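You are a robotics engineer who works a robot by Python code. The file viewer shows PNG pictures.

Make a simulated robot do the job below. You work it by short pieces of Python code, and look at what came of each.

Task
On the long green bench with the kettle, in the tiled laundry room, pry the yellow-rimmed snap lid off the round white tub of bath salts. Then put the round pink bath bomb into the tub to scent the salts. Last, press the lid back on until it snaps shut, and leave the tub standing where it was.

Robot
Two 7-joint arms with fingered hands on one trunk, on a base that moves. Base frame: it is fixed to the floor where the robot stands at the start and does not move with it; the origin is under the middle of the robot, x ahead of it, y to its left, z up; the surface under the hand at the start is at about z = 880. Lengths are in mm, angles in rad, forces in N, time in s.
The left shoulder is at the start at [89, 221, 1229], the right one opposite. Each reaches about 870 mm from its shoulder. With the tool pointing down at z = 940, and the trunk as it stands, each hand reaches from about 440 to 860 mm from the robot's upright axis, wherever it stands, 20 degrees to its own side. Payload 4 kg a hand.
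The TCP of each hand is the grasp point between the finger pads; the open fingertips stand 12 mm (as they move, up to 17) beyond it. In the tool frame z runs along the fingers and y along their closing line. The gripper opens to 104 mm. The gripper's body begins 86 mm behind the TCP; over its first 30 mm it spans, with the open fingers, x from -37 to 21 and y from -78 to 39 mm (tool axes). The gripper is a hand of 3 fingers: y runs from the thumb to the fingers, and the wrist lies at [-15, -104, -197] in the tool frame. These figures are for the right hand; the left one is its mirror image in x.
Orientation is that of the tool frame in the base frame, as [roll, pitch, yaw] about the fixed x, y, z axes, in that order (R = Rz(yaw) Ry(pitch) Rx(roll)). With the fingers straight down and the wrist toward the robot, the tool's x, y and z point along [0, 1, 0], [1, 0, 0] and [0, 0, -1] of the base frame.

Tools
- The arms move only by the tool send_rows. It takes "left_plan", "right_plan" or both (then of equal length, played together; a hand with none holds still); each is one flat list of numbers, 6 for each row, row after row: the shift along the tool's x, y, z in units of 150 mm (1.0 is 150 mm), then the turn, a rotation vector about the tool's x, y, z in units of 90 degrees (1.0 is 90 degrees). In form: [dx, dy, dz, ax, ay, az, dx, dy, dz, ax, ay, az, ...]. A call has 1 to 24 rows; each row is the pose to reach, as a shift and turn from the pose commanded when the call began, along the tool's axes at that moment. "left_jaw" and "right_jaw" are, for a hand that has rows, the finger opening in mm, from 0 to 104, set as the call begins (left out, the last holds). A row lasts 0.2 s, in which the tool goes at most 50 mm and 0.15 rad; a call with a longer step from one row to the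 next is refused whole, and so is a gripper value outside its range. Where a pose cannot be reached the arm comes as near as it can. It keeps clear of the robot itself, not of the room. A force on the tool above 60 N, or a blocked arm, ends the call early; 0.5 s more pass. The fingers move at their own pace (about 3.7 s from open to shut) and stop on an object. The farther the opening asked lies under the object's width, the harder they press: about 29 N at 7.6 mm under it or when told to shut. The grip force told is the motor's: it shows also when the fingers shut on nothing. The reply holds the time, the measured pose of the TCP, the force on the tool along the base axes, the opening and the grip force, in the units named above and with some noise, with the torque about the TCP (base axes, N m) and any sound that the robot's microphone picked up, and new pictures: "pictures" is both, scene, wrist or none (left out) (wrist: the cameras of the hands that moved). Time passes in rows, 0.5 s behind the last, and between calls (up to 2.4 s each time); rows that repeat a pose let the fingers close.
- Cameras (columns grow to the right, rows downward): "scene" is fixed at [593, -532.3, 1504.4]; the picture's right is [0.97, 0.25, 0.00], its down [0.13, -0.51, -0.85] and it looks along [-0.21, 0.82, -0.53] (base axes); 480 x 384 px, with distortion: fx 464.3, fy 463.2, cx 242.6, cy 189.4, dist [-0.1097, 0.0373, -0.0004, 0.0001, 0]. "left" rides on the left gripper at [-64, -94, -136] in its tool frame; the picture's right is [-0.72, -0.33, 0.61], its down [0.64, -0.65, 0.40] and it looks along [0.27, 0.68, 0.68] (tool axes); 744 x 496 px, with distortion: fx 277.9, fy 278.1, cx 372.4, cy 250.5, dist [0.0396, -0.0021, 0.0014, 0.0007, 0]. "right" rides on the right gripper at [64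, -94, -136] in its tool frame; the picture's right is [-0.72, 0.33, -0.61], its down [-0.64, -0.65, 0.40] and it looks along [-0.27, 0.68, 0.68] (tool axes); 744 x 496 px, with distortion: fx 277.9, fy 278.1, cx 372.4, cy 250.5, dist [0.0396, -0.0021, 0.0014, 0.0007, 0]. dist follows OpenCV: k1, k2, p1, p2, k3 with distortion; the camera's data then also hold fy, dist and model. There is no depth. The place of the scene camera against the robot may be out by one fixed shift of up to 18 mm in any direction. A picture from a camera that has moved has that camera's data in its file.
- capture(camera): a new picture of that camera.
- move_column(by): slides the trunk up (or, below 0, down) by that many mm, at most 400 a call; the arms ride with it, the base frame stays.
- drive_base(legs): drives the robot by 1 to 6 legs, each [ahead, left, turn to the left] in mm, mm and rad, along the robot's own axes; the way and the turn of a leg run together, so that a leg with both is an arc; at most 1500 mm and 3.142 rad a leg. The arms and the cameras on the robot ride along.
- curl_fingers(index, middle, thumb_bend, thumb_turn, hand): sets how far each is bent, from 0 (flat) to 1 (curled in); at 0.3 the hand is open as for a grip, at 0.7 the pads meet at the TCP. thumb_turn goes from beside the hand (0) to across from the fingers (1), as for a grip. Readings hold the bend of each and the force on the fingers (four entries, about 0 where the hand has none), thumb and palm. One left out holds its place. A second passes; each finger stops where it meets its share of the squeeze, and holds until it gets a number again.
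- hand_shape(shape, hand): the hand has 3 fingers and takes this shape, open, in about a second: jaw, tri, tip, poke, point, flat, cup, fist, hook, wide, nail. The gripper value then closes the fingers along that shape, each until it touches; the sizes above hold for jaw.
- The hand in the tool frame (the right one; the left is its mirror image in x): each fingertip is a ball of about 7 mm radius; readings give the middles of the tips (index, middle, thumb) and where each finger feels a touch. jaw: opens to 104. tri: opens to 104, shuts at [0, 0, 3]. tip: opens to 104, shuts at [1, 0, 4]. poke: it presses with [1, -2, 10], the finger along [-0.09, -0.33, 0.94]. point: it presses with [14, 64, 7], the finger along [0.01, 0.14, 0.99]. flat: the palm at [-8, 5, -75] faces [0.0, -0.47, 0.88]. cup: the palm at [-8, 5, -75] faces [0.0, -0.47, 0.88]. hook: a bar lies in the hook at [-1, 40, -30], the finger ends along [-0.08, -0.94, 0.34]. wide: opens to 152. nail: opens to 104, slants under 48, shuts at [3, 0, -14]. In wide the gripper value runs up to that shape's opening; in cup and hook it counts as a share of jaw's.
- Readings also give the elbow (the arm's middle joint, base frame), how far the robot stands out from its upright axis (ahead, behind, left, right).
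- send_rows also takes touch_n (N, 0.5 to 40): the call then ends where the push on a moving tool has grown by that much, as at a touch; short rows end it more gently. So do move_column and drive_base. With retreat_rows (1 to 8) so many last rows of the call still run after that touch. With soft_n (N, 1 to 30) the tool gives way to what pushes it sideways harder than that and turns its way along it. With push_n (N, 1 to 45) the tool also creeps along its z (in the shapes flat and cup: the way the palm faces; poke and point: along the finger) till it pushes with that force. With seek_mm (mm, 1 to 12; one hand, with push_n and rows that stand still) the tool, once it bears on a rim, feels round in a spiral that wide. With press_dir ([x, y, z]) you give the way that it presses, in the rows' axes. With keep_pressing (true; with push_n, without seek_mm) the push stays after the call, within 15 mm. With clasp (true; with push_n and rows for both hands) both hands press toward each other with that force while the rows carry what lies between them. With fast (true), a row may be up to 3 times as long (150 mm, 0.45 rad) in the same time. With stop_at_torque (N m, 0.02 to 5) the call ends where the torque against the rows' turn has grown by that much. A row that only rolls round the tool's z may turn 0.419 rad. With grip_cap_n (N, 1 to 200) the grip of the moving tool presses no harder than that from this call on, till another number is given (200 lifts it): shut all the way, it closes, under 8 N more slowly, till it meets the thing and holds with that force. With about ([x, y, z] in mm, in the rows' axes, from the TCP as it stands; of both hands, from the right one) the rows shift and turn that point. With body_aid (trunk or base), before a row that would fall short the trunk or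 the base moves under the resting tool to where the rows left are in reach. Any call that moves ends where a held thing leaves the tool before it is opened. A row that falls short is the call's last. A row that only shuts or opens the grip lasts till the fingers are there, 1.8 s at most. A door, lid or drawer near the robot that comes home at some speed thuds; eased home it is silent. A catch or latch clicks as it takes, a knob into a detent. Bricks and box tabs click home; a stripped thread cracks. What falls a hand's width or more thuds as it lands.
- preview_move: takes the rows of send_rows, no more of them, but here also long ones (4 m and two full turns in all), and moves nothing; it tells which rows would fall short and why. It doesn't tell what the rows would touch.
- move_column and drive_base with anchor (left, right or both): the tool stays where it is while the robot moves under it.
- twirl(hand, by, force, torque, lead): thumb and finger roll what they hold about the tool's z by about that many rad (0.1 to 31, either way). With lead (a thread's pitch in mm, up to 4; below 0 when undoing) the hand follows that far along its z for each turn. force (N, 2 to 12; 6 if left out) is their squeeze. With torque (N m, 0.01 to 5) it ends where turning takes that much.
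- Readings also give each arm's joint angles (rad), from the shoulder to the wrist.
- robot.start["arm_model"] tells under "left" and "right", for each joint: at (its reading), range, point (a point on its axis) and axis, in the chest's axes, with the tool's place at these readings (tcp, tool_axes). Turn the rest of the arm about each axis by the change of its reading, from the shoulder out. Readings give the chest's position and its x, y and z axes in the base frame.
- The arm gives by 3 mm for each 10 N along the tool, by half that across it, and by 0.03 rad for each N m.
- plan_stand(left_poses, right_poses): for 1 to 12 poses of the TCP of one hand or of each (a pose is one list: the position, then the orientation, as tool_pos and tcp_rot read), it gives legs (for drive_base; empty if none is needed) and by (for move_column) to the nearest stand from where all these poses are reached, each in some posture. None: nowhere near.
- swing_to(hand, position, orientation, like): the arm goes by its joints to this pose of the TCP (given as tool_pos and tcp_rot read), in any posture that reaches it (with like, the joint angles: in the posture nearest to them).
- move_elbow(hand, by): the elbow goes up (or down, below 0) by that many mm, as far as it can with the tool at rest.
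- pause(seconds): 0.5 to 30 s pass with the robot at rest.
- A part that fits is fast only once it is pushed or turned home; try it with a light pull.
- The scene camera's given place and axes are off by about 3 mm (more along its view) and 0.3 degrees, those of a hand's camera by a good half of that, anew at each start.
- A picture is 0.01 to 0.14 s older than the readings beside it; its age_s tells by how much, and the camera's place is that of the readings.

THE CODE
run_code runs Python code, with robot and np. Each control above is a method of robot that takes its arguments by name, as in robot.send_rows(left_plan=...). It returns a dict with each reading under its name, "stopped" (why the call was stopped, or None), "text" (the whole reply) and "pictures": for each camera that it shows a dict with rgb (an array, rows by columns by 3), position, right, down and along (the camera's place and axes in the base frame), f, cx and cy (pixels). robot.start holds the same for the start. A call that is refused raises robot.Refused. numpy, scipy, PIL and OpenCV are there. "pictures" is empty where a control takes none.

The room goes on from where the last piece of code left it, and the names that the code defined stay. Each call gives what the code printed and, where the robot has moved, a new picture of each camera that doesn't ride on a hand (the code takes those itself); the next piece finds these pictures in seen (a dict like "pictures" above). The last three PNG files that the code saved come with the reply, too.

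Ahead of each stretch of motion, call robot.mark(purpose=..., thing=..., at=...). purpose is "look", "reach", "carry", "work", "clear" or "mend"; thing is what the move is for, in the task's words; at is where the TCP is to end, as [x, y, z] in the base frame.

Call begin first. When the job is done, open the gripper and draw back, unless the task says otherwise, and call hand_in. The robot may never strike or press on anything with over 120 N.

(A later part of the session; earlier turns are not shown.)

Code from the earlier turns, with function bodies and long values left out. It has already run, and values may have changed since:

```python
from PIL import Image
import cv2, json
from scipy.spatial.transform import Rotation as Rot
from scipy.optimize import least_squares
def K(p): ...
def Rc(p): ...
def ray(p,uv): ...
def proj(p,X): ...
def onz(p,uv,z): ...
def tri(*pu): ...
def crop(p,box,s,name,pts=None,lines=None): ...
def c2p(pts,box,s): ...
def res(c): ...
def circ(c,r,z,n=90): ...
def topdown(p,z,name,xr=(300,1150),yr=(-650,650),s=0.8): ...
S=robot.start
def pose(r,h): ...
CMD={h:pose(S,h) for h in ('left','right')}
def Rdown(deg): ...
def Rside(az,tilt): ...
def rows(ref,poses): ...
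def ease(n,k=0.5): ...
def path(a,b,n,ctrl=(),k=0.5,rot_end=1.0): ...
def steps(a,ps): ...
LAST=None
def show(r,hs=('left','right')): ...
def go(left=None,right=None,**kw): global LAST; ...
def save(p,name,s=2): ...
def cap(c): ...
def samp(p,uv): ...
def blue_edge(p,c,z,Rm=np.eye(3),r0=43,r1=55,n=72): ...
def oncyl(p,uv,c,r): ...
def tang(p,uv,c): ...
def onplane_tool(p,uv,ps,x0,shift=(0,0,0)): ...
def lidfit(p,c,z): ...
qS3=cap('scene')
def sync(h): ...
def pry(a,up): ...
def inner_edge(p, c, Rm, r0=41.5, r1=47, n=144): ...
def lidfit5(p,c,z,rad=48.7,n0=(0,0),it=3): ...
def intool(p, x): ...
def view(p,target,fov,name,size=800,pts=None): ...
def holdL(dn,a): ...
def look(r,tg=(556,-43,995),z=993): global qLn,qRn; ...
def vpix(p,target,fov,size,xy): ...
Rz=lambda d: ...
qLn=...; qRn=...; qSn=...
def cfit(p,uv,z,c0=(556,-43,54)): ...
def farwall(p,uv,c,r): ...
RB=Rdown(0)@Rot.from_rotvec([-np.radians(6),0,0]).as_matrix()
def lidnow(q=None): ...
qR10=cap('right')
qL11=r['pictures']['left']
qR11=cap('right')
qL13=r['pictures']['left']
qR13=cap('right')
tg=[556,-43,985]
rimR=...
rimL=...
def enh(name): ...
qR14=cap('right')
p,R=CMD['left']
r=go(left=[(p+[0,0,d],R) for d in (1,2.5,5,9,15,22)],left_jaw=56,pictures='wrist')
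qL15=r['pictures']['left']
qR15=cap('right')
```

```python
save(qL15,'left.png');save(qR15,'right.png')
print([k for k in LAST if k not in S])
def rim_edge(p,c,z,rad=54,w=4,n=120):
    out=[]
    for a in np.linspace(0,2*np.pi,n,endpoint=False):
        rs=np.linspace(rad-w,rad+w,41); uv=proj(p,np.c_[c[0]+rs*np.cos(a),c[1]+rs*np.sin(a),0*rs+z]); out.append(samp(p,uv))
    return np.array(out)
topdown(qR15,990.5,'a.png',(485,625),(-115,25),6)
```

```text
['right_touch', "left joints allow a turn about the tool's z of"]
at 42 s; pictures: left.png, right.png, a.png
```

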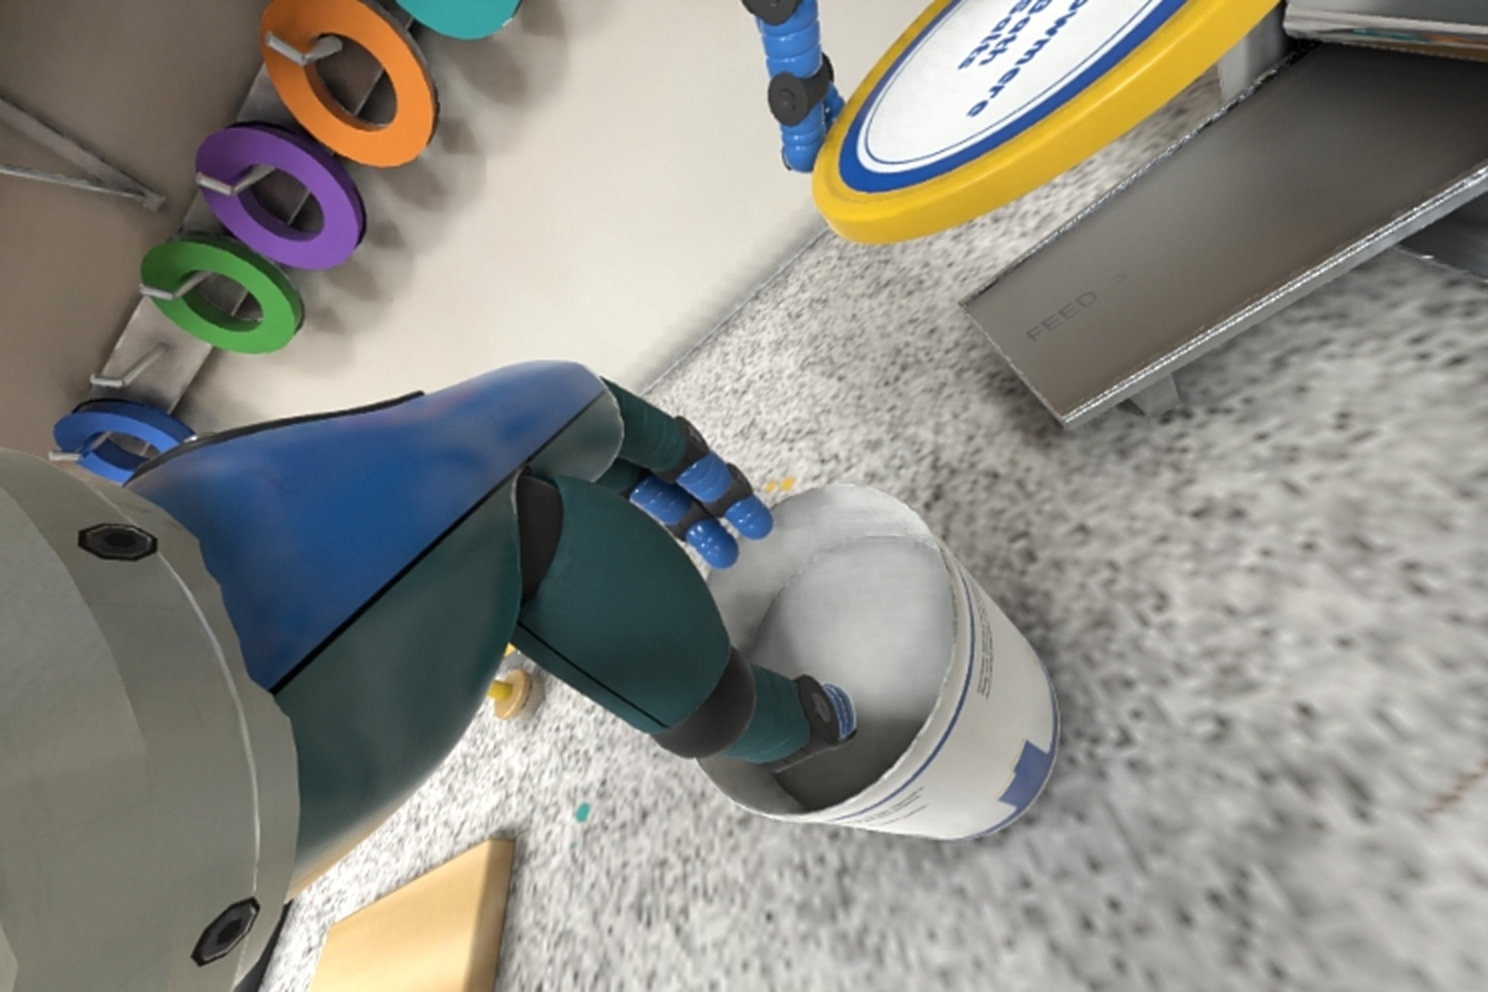

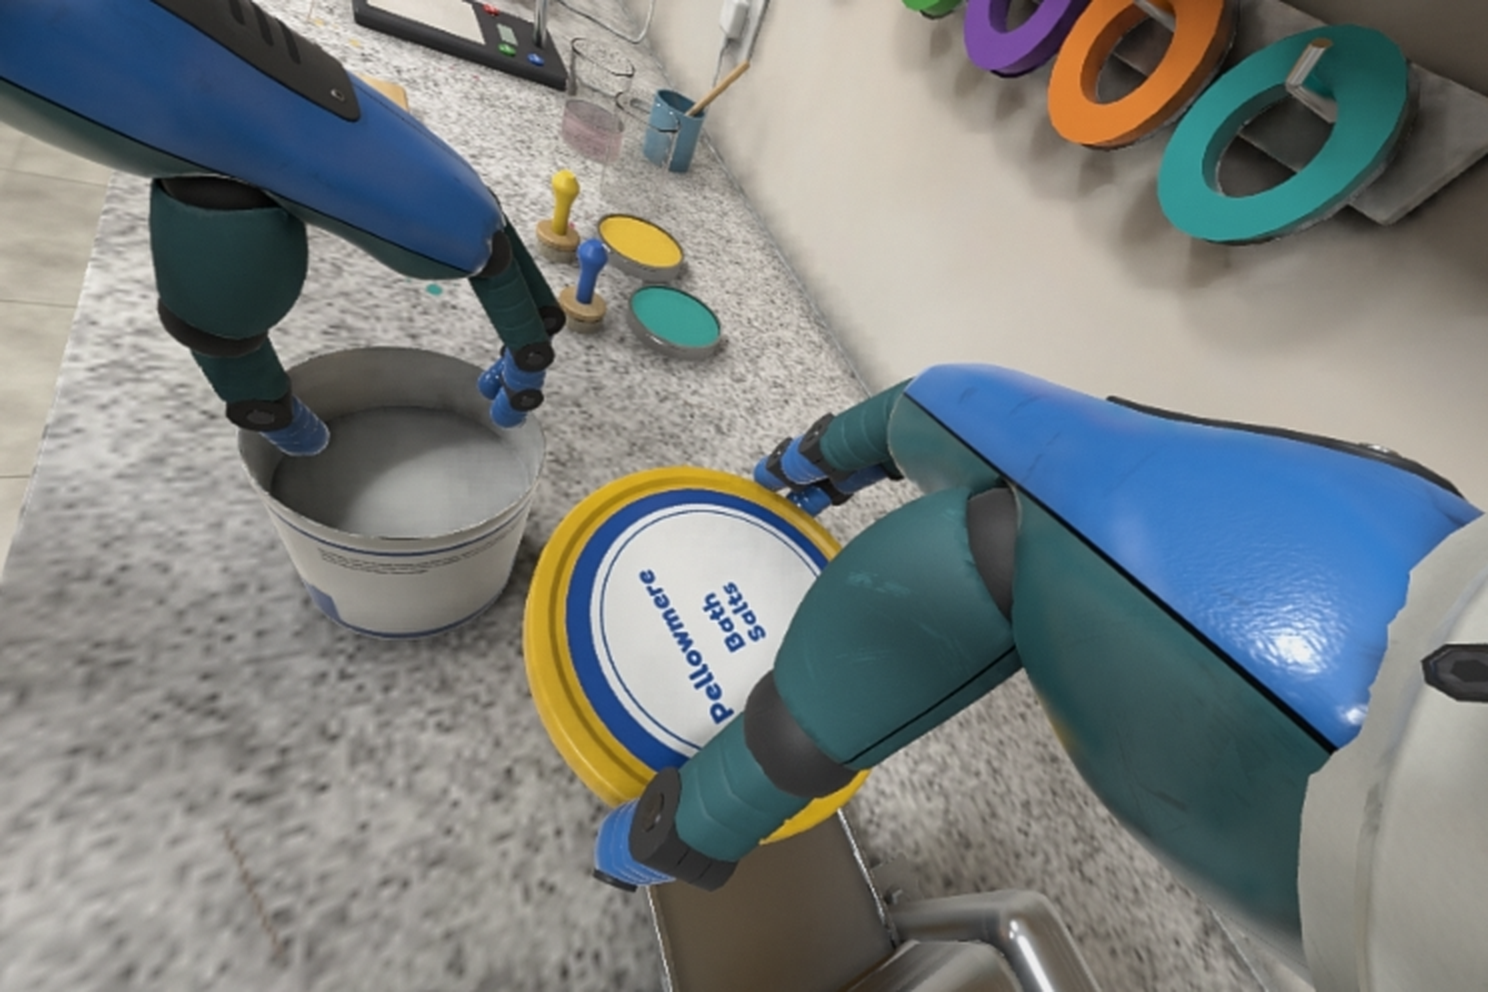

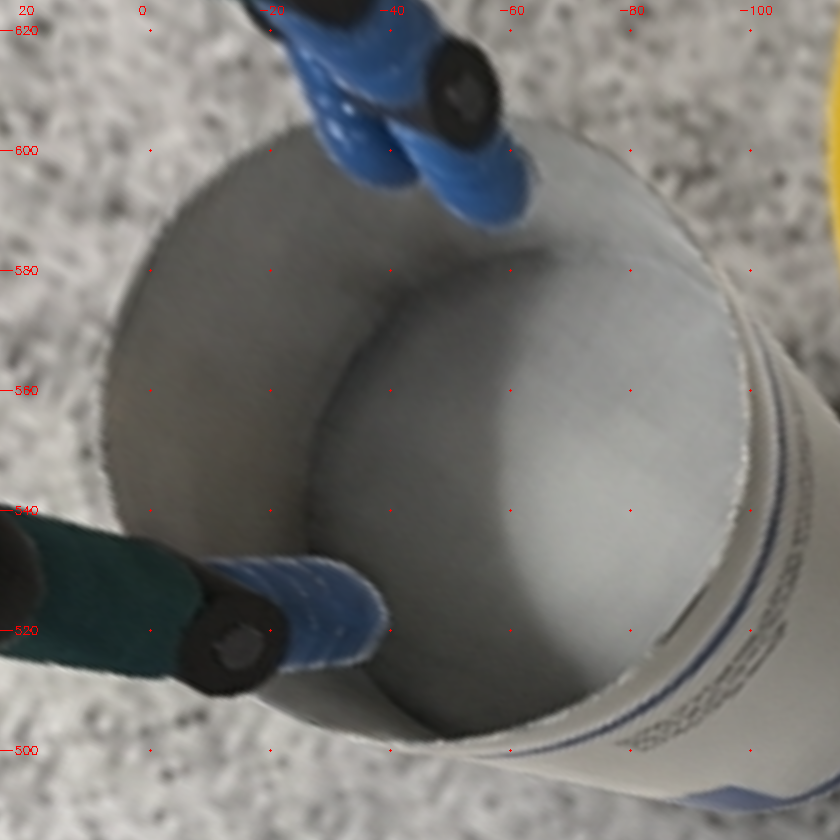

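```python
sync('left');sync('right')
x=lidnow(qR15)
def lid_to(x,target,yaw=0,ntar=(0.003,-0.007,1)):
    p,R=CMD['right']; n=np.array([x[3],x[4],1]); n/=np.linalg.norm(n); Y=Rz(yaw)
    D=Rot.align_vectors([np.array(ntar)/np.linalg.norm(ntar)],[Y@n])[0].as_matrix()@Y
    return (np.array(target)+D@(p-x[:3]),D@R)
RIM=np.array([556.,-46.])
tR=lid_to(x,[*RIM,1016],yaw=12)
tL=(np.array([540,150,1010.]),Rz(-25)@RB)
n=11
pl=path(CMD['left'],tL,n,ctrl=[CMD['left'][0]+[0,0,55],[550,80,1030]],k=0.6)
pr=path(CMD['right'],tR,n,ctrl=[[556,-50,1062]],k=1.0)
print([p.round().tolist() for p,_ in pl]);print([p.round().tolist() for p,_ in pr])
pv=robot.preview_move(left_plan=rows(CMD['left'],pl),right_plan=rows(CMD['right'],pr));print(pv['text'])
if 'every row' in pv['text']:
    robot.mark(purpose='carry',thing='yellow-rimmed snap lid, back onto the tub',at=[float(v) for v in tR[0]-[0,0,24]])
    r=go(pl,pr,pictures='both')
    qL16=r['pictures']['left'];qR16=r['pictures']['right'];qS16=r['pictures']['scene'];x=lidnow(qR16)
    view(qR16,[556,-46,990],170,'a.png',1000);view(qL16,[556,-46,990],170,'b.png',1000);view(qS16,[546,-44,990],170,'c.png',1000)
```

```text
lid (array([ 554.079, -201.827, 1057.02 ,    0.012,   -0.026]), 84, 0.03) (array([-0.6, -1.1, -3.7]), array([ 0.263,  0.024, -0.965]))
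[[557.0, -42.0, 1014.0], [557.0, -32.0, 1026.0], [555.0, -14.0, 1033.0], [554.0, 9.0, 1035.0], [552.0, 34.0, 1034.0], [550.0, 59.0, 1031.0], [548.0, 83.0, 1027.0], [545.0, 105.0, 1022.0], [543.0, 124.0, 1017.0], [541.0, 140.0, 1013.0], [540.0, 150.0, 1010.0]]
[[556.0, -195.0, 1056.0], [556.0, -184.0, 1056.0], [556.0, -168.0, 1057.0], [556.0, -147.0, 1056.0], [556.0, -125.0, 1055.0], [556.0, -102.0, 1052.0], [556.0, -80.0, 1047.0], [557.0, -61.0, 1039.0], [557.0, -49.0, 1028.0], [557.0, -44.0, 1019.0], [557.0, -43.0, 1015.0]]
every row is in reach
left fingertips at the last pose, as now bent (base frame): [[570.0, 128.0, 1011.0], [578.0, 144.0, 1011.0], [508.0, 164.0, 1004.0]]
right fingertips at the last pose, as now bent (base frame): [[609.0, -6.0, 1018.0], [617.0, -21.0, 1011.0], [502.0, -74.0, 1014.0]]
t 46.5 stopped None
  left [540.2, 148.8, 1010.7] [3.041, -0.006, 1.134] F [-0.4, 0.4, -0.1] T [-0.03, 0.01, 0.04] w 56.6 g 0.0
     tips [[-6.2, 34.7, 5.0], [11.5, 34.8, 4.6], [-0.5, -37.2, 3.1]] ff [0.0, 0.1, 0.0, 0.1, 0.1, 0.0] q [0.672, 1.03, -0.567, 2.183, 0.885, -1.267, 0.632] elb [259.0, 469.3, 1110.0]
  right [558.1, -45.2, 1015.3] [3.114, -0.269, 2.098] F [-0.3, -0.6, 0.2] T [-0.01, 0.02, 0.04] w 109.7 g 8.9
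     tips [[7.0, 62.2, 1.0], [-10.1, 62.2, 3.6], [0.0, -63.1, -0.7]] ff [6.2, 6.8, 0.0, 0.0, 13.3, 0.0] q [1.014, 0.951, -0.902, 1.937, -1.957, 1.031, -2.424] elb [325.6, -426.2, 1157.1]
   right_touch [[6.4, 58.3, 1.7], [-10.1, 57.6, 3.7], [-0.6, -58.0, -2.4]]
   left joints allow a turn about the tool's z of [3.665, -2.094]
   right joints allow a turn about the tool's z of [6.283, -0.349]
lid (array([ 558.15 ,  -47.104, 1017.242,    0.004,   -0.003]), 84, 0.03) (array([-0.6, -0.9, -3.3]), array([ 0.26 ,  0.028, -0.965]))
at 47 s; pictures: scene, a.png, b.png, c.png
```

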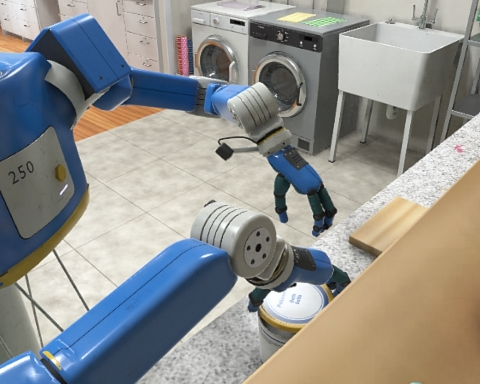

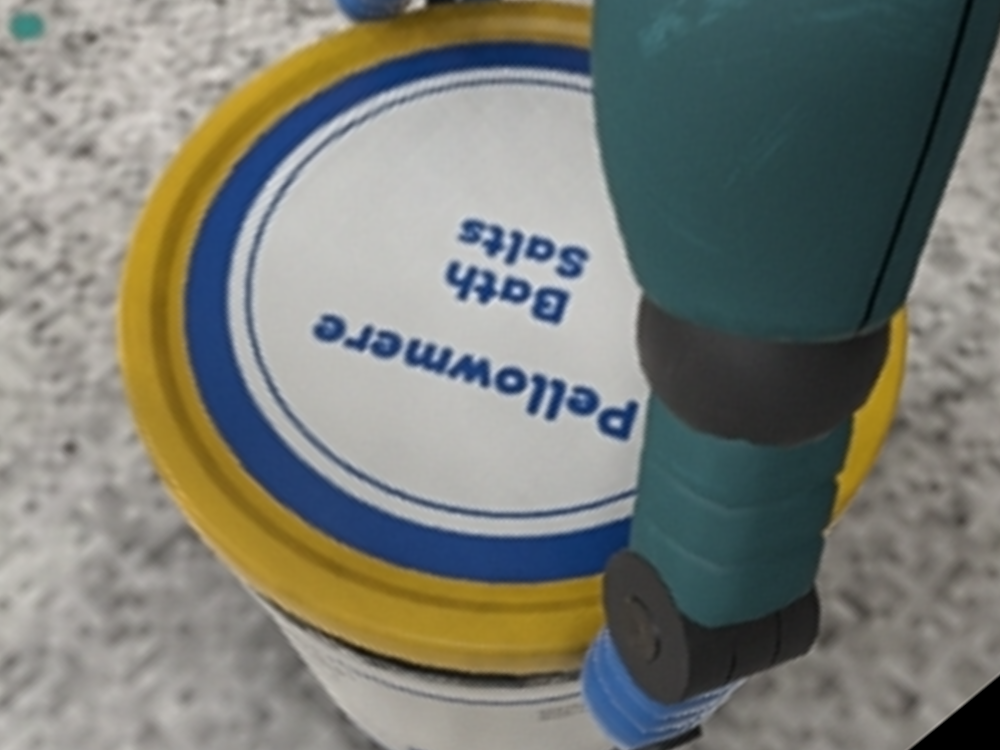

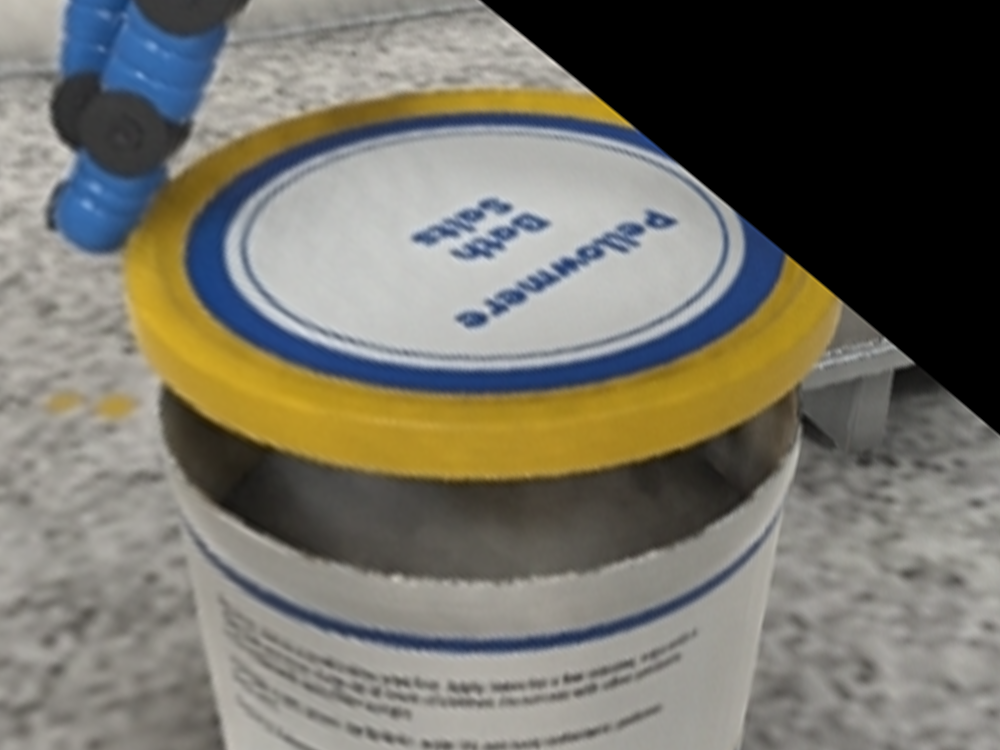

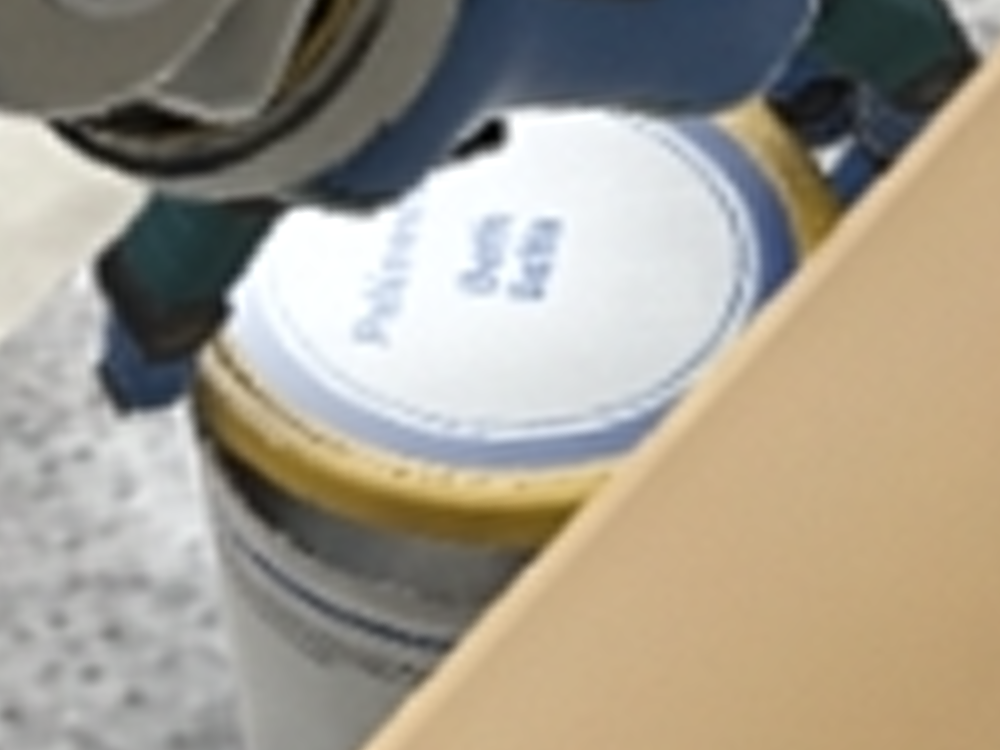

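```python
tg=[556,-46,990]
xl=lidfit5(qL16,(558,-46),1016);print('left lid',xl)
rimL=[vpix(qL16,tg,170,1000,xy) for xy in ((159,415),(172,462),(220,513),(300,554),(400,577),(480,581),(580,573),(680,543),(750,498),(790,452),(801,415))]
for z in (989,990,991,992): print(z,cfit(qL16,rimL,z))
for z in (1015,1016,1017,1018): print(z,lidfit(qL16,(558,-46),z))
c=x[:2]
print('right tang',[tang(qR16,vpix(qR16,tg,170,1000,xy),c) for xy in ((262,610),(300,667),(350,745))])
print('right rim',[oncyl(qR16,vpix(qR16,tg,170,1000,xy),c,53.8).round(1) for xy in ((300,626),(360,659),(430,680),(500,688),(570,685))])
print('right stripe',[oncyl(qR16,vpix(qR16,tg,170,1000,xy),c,53.2).round(1) for xy in ((340,660),(400,688),(450,699),(500,702),(570,698))])
cl=cfit(qL16,rimL,990.5)[0][:2]
print('left stripe',[oncyl(qL16,vpix(qL16,tg,170,1000,xy),cl,53.2).round(1) for xy in ((260,600),(360,634),(480,646),(600,632),(700,593))])
print('left tang',[tang(qL16,vpix(qL16,tg,170,1000,xy),cl) for xy in ((175,510),(195,620),(218,745),(785,515),(766,620),(744,745))])
print('scene',lidfit(qS16,(546,-44),1017))
cs=lidfit(qS16,(546,-44),1017)[0][:2]
print('scene tang',[tang(qS16,vpix(qS16,[546,-44,990],170,1000,xy),cs) for xy in ((207,480),(222,600),(240,745))])
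view(qR16,[556,-46,950],220,'a.png',1000,np.vstack([circ(c,53.8,990.5),circ(c,49.2,886)]))
```

```text
left lid (array([ 561.199,  -48.542, 1014.801,    0.005,    0.006]), 108, 0.04)
989 (array([559.4, -44.8,  54.3]), 0.15)
990 (array([558.5, -43.6,  53.9]), 0.15)
991 (array([557.5, -42.4,  53.5]), 0.15)
992 (array([556.5, -41.2,  53.2]), 0.15)
1015 (array([560.8, -48. ,  48.7]), 55, 0.27)
1016 (array([559.7, -46.7,  48.3]), 55, 0.31)
1017 (array([558.5, -45.2,  47.9]), 54, 0.31)
1018 (array([557.3, -43.8,  47.6]), 53, 0.32)
right tang [(55.0, 949.2), (53.8, 906.4), (51.6, 819.2)]
right rim [array([509.3, -24.6, 977.9]), array([505.4, -36.5, 982.5]), array([504.4, -48.3, 984.9]), array([505.7, -58.9, 985.5]), array([509. , -69. , 984.5])]
right stripe [array([507.4, -31.1, 970.6]), array([505.2, -42.2, 971.7]), array([505.1, -50.8, 973.4]), array([506.2, -58.8, 974.9]), array([509.9, -69.4, 974.1])]
left stripe [array([558.6,  10.2, 976.9]), array([540.8,   7.3, 977.8]), array([525. ,  -1.2, 978. ]), array([513.1, -14.5, 977.9]), array([506.1, -31.2, 977.7])]
left tang [(53.0, 972.1), (52.2, 947.4), (51.1, 916.0), (53.2, 969.9), (52.1, 946.0), (50.7, 914.3)]
scene (array([546. , -42.2,  48.9]), 19, 0.1)
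scene tang [(51.2, 967.3), (50.2, 935.1), (48.8, 893.3)]
at 47 s; pictures: a.png
```

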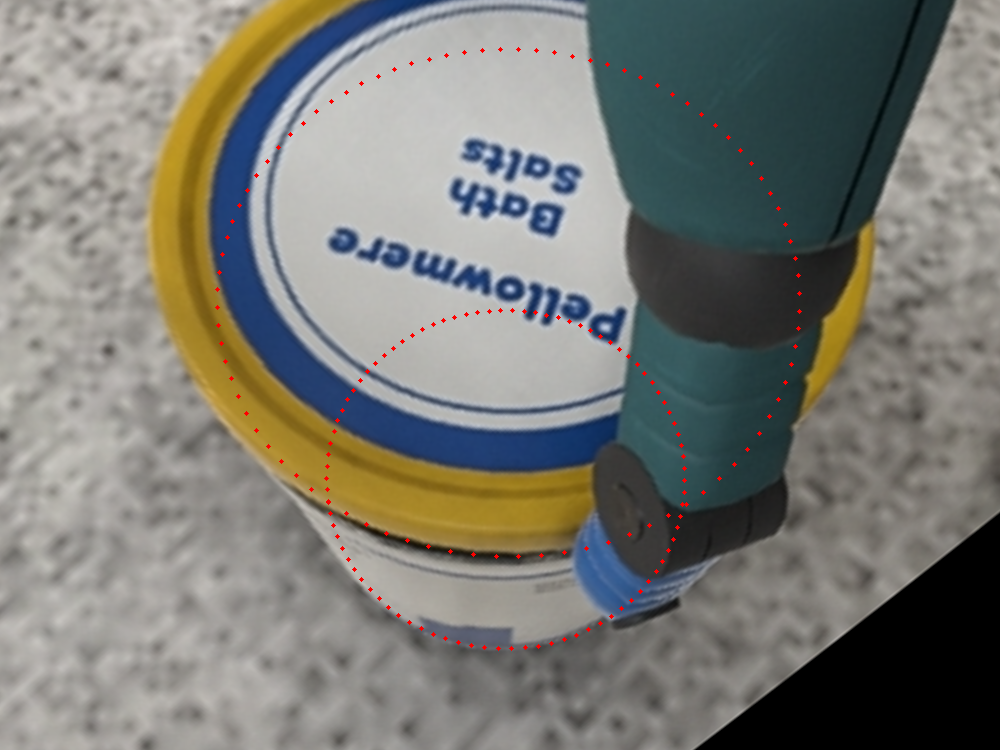

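```python
sync('right'); p,R=CMD['right']
d=np.array([-1.5,3.2])
pr=[(p+np.array([*(d*min(1,i/2)),-4.0*i]),R) for i in range(1,9)]
r=go(right=pr,touch_n=3,pictures='both')
qL17=cap('left');qR17=r['pictures']['right'];qS17=r['pictures']['scene'];x=lidnow(qR17)
c=x[:2]
view(qR17,[556,-46,950],220,'a.png',1000,np.vstack([circ(c,49.2,886)]));view(qL17,[556,-46,990],170,'b.png',1000);view(qS17,[546,-44,990],170,'c.png',1000)
print('left lid',lidfit5(qL17,(558,-44),x[2]-2))
```

```text
t 49.5 stopped stopped in row 8 (right hand): the force on the tool changed by as much as was asked; the commanded pose now lies on the row's line, as far along as the tool got
  left [540.1, 149.0, 1010.6] [3.041, -0.006, 1.134] F [0.6, 1.1, 0.6] T [-0.01, 0.03, -0.01] w 56.6 g 0.1
     tips [[-6.2, 34.7, 5.0], [11.5, 34.8, 4.6], [-0.5, -37.2, 3.1]] ff [0.0, 0.0, 0.1, 0.0, 0.0, 0.0] q [0.672, 1.03, -0.567, 2.183, 0.885, -1.267, 0.632] elb [259.0, 469.3, 1110.0]
  right [555.3, -40.4, 993.8] [3.114, -0.266, 2.097] F [0.6, 0.0, 1.2] T [-0.01, -0.04, 0.01] w 109.1 g 8.7
     tips [[6.9, 61.6, 2.0], [-10.1, 62.2, 3.6], [-0.2, -64.6, -0.7]] ff [6.0, 6.3, 0.1, 0.1, 12.5, 0.0] q [0.986, 0.932, -0.929, 1.93, -2.005, 1.002, -2.416] elb [322.9, -423.8, 1144.5]
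   right_touch [[5.7, 56.9, 3.7], [-9.9, 56.9, 2.7], [0.4, -58.2, -3.1]]
   right joints allow a turn about the tool's z of [6.283, -0.349]
   stopped in row 8 (right hand) the force on the tool changed by as much as was asked; the commanded pose now lies on the row's line, as far along as the tool got
lid (array([546.652, -46.707, 989.331,  -2.058,  -0.639]), 83, 0.03) (array([ -0.8, -11.5,   3. ]), array([ 0.726, -2.077, -0.896]))
left lid (array([556.695, -40.922, 986.576,   1.725,  -2.079]), 144, 0.04)
at 50 s; pictures: scene, a.png, b.png, c.png
```

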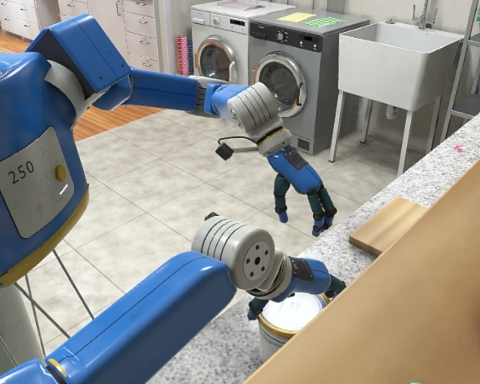

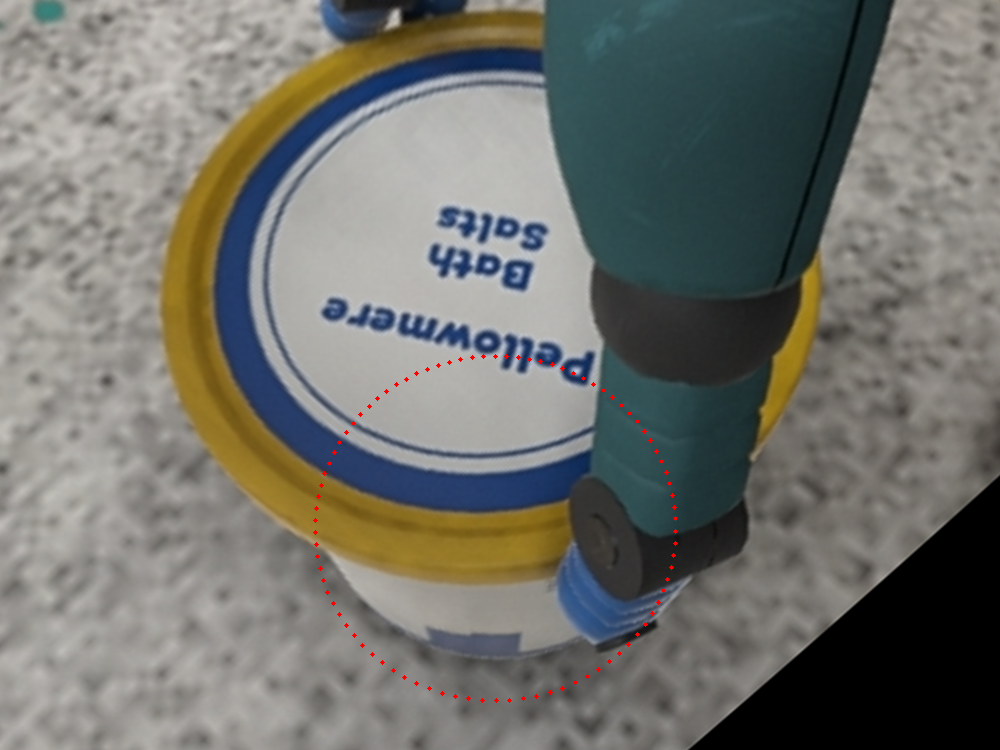

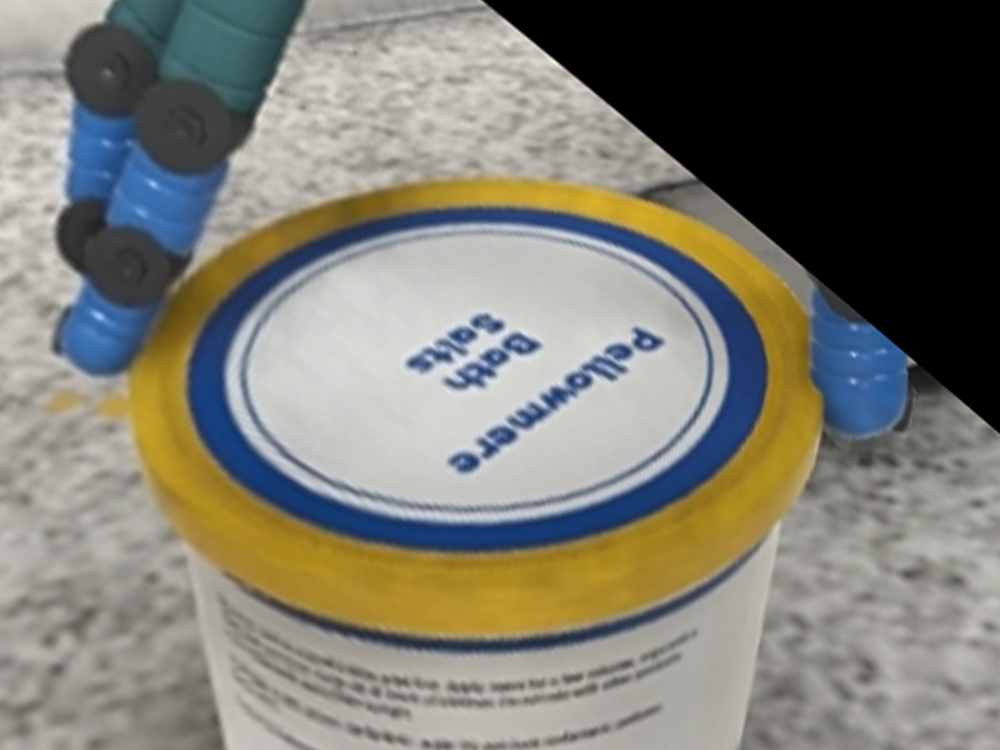

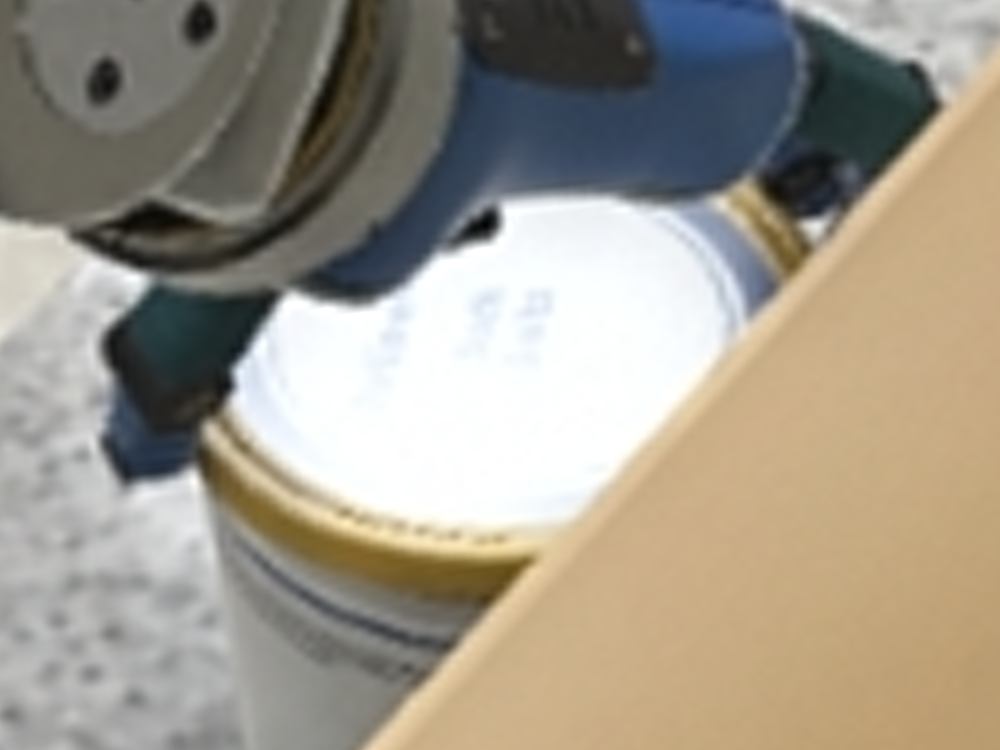

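```python
def lidfit5(p,c,z,rad=48.7,n0=(0,0),it=3):
    x=np.array([c[0],c[1],z,*n0],float)
    for k in range(it):
        n=np.array([x[3],x[4],1]);n/=np.linalg.norm(n)
        Rm=Rot.align_vectors([n],[[0,0,1]])[0].as_matrix()
        b=inner_edge(p,x[:3],Rm); D=np.array([ray(p,u)[1] for u in b]); o=np.array(p['position'])
        def f(x):
            n=np.array([x[3],x[4],1]); t=((x[:3]-o)@n)/(D@n); return np.linalg.norm(o+D*t[:,None]-x[:3],axis=1)-rad
        s=least_squares(f,x,loss='soft_l1' if k==0 else 'cauchy',f_scale=.5 if k==0 else .15,x_scale=[1,1,1,.02,.02],bounds=([0,-999,800,-.45,-.45],[999,999,1300,.45,.45])); x=s.x
    return x.round(3),len(b),round(float(np.median(abs(s.fun))),2)
x=lidnow(qR17);print('left lid',lidfit5(qL17,(558,-44),993))
view(qR17,[556,-46,950],220,'a.png',1000,np.vstack([circ(x[:2],49.2,886)]))
```

```text
lid (array([556.218, -42.945, 996.007,  -0.032,   0.061]), 83, 0.03) (array([-0.6, -1.2, -3.6]), array([ 0.33 ,  0.029, -0.946]))
left lid (array([559.67 , -44.363, 993.586,  -0.034,   0.067]), 144, 0.02)
at 50 s; pictures: a.png
```

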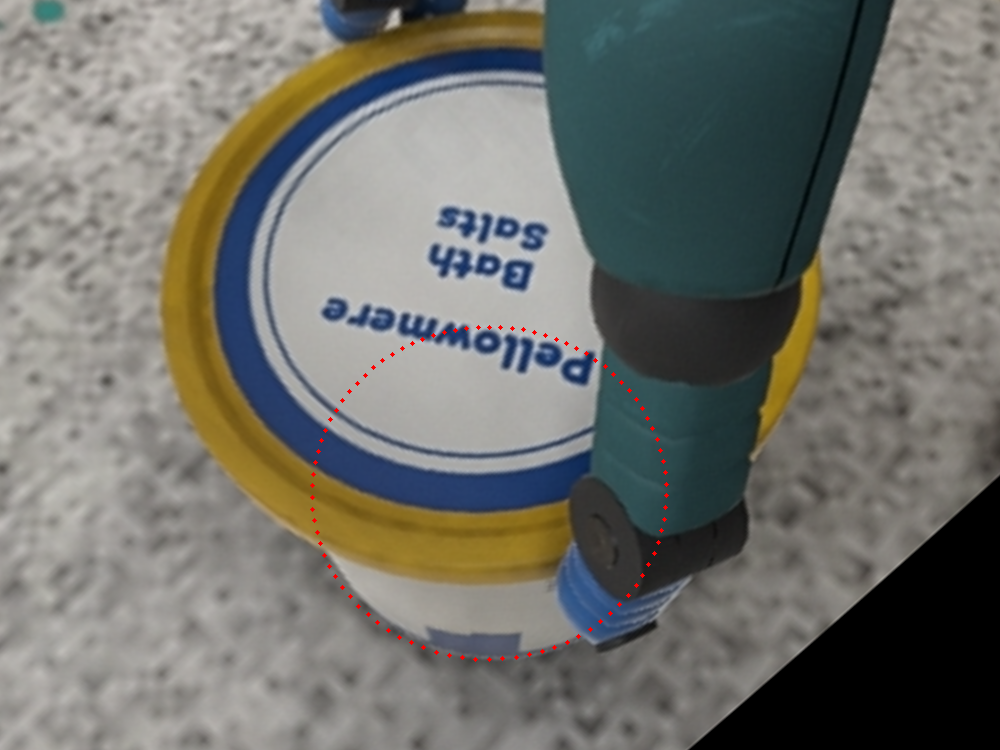

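```python
sync('right'); p,R=CMD['right']
u=np.array([0.46,-0.89,0])
t2=lid_to(x,x[:3]+3*u+[0,0,-4],ntar=(0.004,-0.004,1))
a=(p+3*u+[0,0,0.3],R)
pr=[(p+1.5*u+[0,0,0.3],R),a]+path(a,t2,4,k=0)+[(t2[0]-[0,0,d],t2[1]) for d in (1.3,2.6,4)]
robot.mark(purpose='work',thing='seat the yellow-rimmed snap lid and press it until it snaps shut',at=[float(v) for v in t2[0]])
r=go(right=pr,touch_n=4,pictures='both')
def chk(r):
    global qLn,qRn,qSn,x
    qLn=cap('left');qRn=cap('right');qSn=cap('scene');x=lidnow(qRn)
    view(qRn,[556,-46,950],220,'a.png',1000,np.vstack([circ(x[:2],49.2,886)]));view(qLn,[556,-46,970],200,'b.png',1000);view(qSn,[546,-44,990],170,'c.png',800)
    print('left lid',lidfit5(qLn,x[:2]+[3,-1.5],x[2]-2.4))
chk(r)
```

```text
t 51.4 stopped stopped in row 6 (right hand): the force on the tool changed by as much as was asked; the commanded pose now lies on the row's line, as far along as the tool got
  left [540.0, 149.3, 1010.6] [3.038, -0.008, 1.133] F [0.0, 0.3, 0.0] T [-0.02, 0.01, 0.0] w 56.6 g 0.0
     tips [[-6.2, 34.7, 5.0], [11.5, 34.8, 4.6], [-0.5, -37.2, 3.1]] ff [0.0, 0.0, 0.0, 0.0, 0.1, 0.0] q [0.672, 1.03, -0.567, 2.183, 0.885, -1.267, 0.632] elb [259.0, 469.3, 1110.0]
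  right [557.5, -41.8, 993.1] [3.106, -0.317, 2.096] F [0.4, 0.6, 2.2] T [0.02, -0.14, 0.01] w 108.1 g 9.5
     tips [[6.9, 61.6, 2.0], [-10.1, 62.2, 3.6], [2.3, -62.9, 0.4]] ff [6.3, 6.7, 0.0, 0.0, 12.6, 0.0] q [0.96, 0.946, -0.911, 1.918, -1.96, 0.962, -2.442] elb [319.7, -428.3, 1141.5]
   right_touch [[7.3, 58.3, 3.2], [-10.0, 56.7, 2.4], [0.5, -58.5, -2.0]]
   right joints allow a turn about the tool's z of [6.283, -0.175]
   stopped in row 6 (right hand) the force on the tool changed by as much as was asked; the commanded pose now lies on the row's line, as far along as the tool got
lid (array([556.793, -44.376, 995.4  ,  -0.042,   0.045]), 83, 0.03) (array([ 0.2, -1. , -3.1]), array([ 0.369,  0.021, -0.931]))
left lid (array([560.152, -46.379, 992.832,  -0.043,   0.054]), 144, 0.04)
at 52 s; pictures: scene, a.png, b.png, c.png
```

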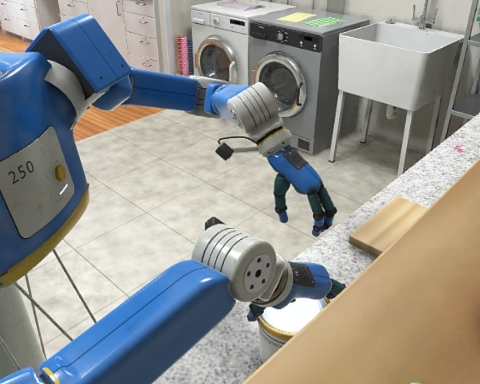

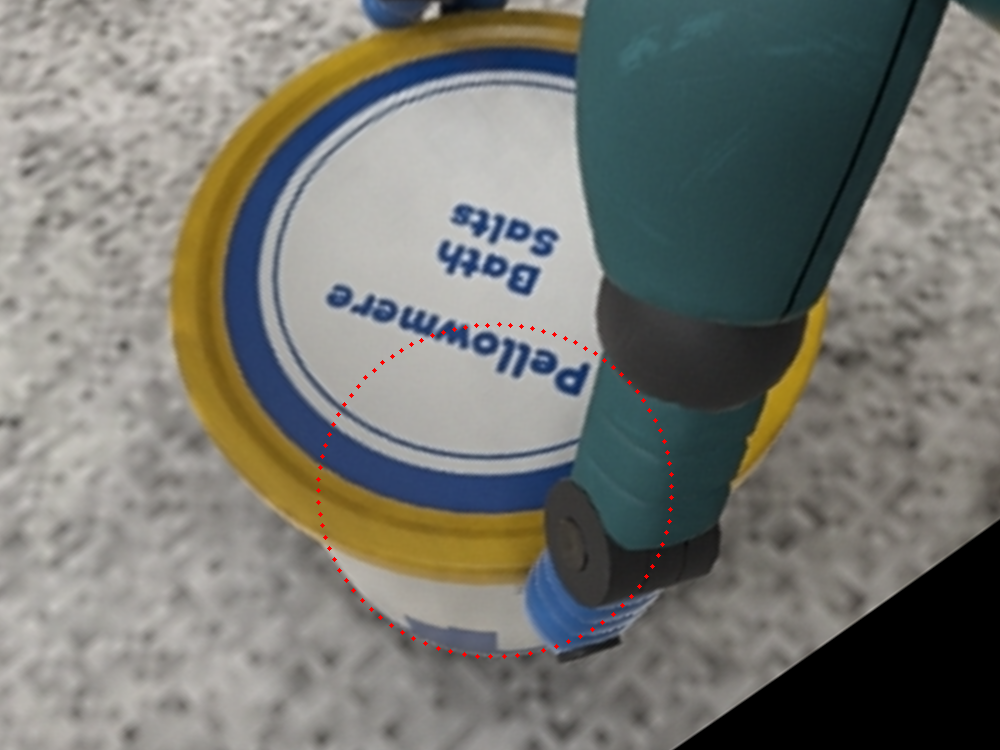

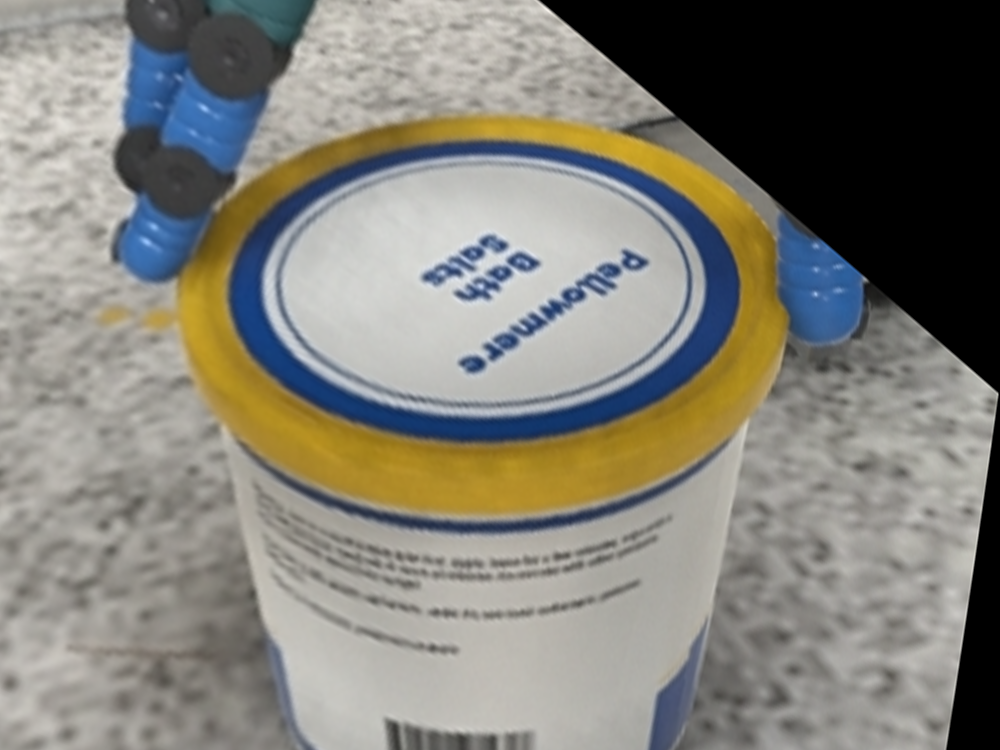

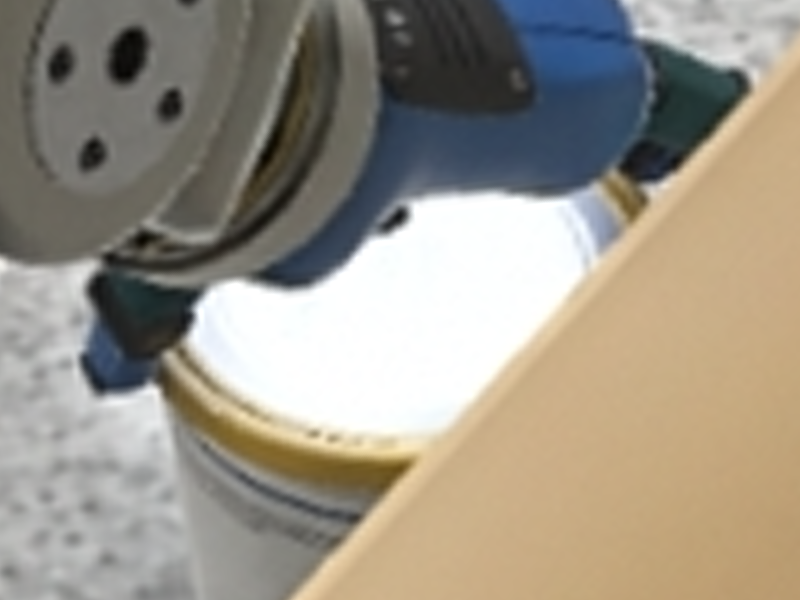

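```python
qL18,qR18,qS18=qLn,qRn,qSn
def shift(pa,pb,box):
    x0,y0,x1,y1=box; A=cv2.cvtColor(np.ascontiguousarray(pa['rgb']),cv2.COLOR_RGB2GRAY).astype('f4');B=cv2.cvtColor(np.ascontiguousarray(pb['rgb']),cv2.COLOR_RGB2GRAY).astype('f4')
    W=np.array([[1,0,x0],[0,1,y0]],'f4'); cc,W=cv2.findTransformECC(A[y0:y1,x0:x1],B,W,cv2.MOTION_TRANSLATION,(3,100,1e-6),None,1); return (W[:,2]-[x0,y0]).round(2),round(cc,3)
uv=proj(qL16,[526,-3,950])[0].astype(int);print(uv,qL16['position'])
box=(uv[0]-22,uv[1]-12,uv[0]+22,uv[1]+25)
for q in (qL17,qL18): print(shift(qL16,q,box),shift(qL16,q,(470,260,560,330)))
print(proj(qL16,[526.62,-3.78,950])-proj(qL16,[526,-3,950]),proj(qL16,[526.78,-2.38,950])-proj(qL16,[526,-3,950]))
view(qS18,[546,-42,975],150,'a.png',900);view(qS3,[546,-42,975],150,'b.png',900)
view(qR18,[520,-44,950],130,'c.png',1000,np.vstack([circ(x[:2],49.2,886)]))
```

```text
[556 169] [ 416.   134.9 1136.5]
(array([-0.31,  0.09]), 0.993) (array([-0.15, -0.15]), 0.998)
(array([-0.8 , -0.46]), 0.97) (array([-0.02, -0.36]), 0.998)
[[-0.367 -0.906]] [[-1.576  0.655]]
at 52 s; pictures: a.png, b.png, c.png
```

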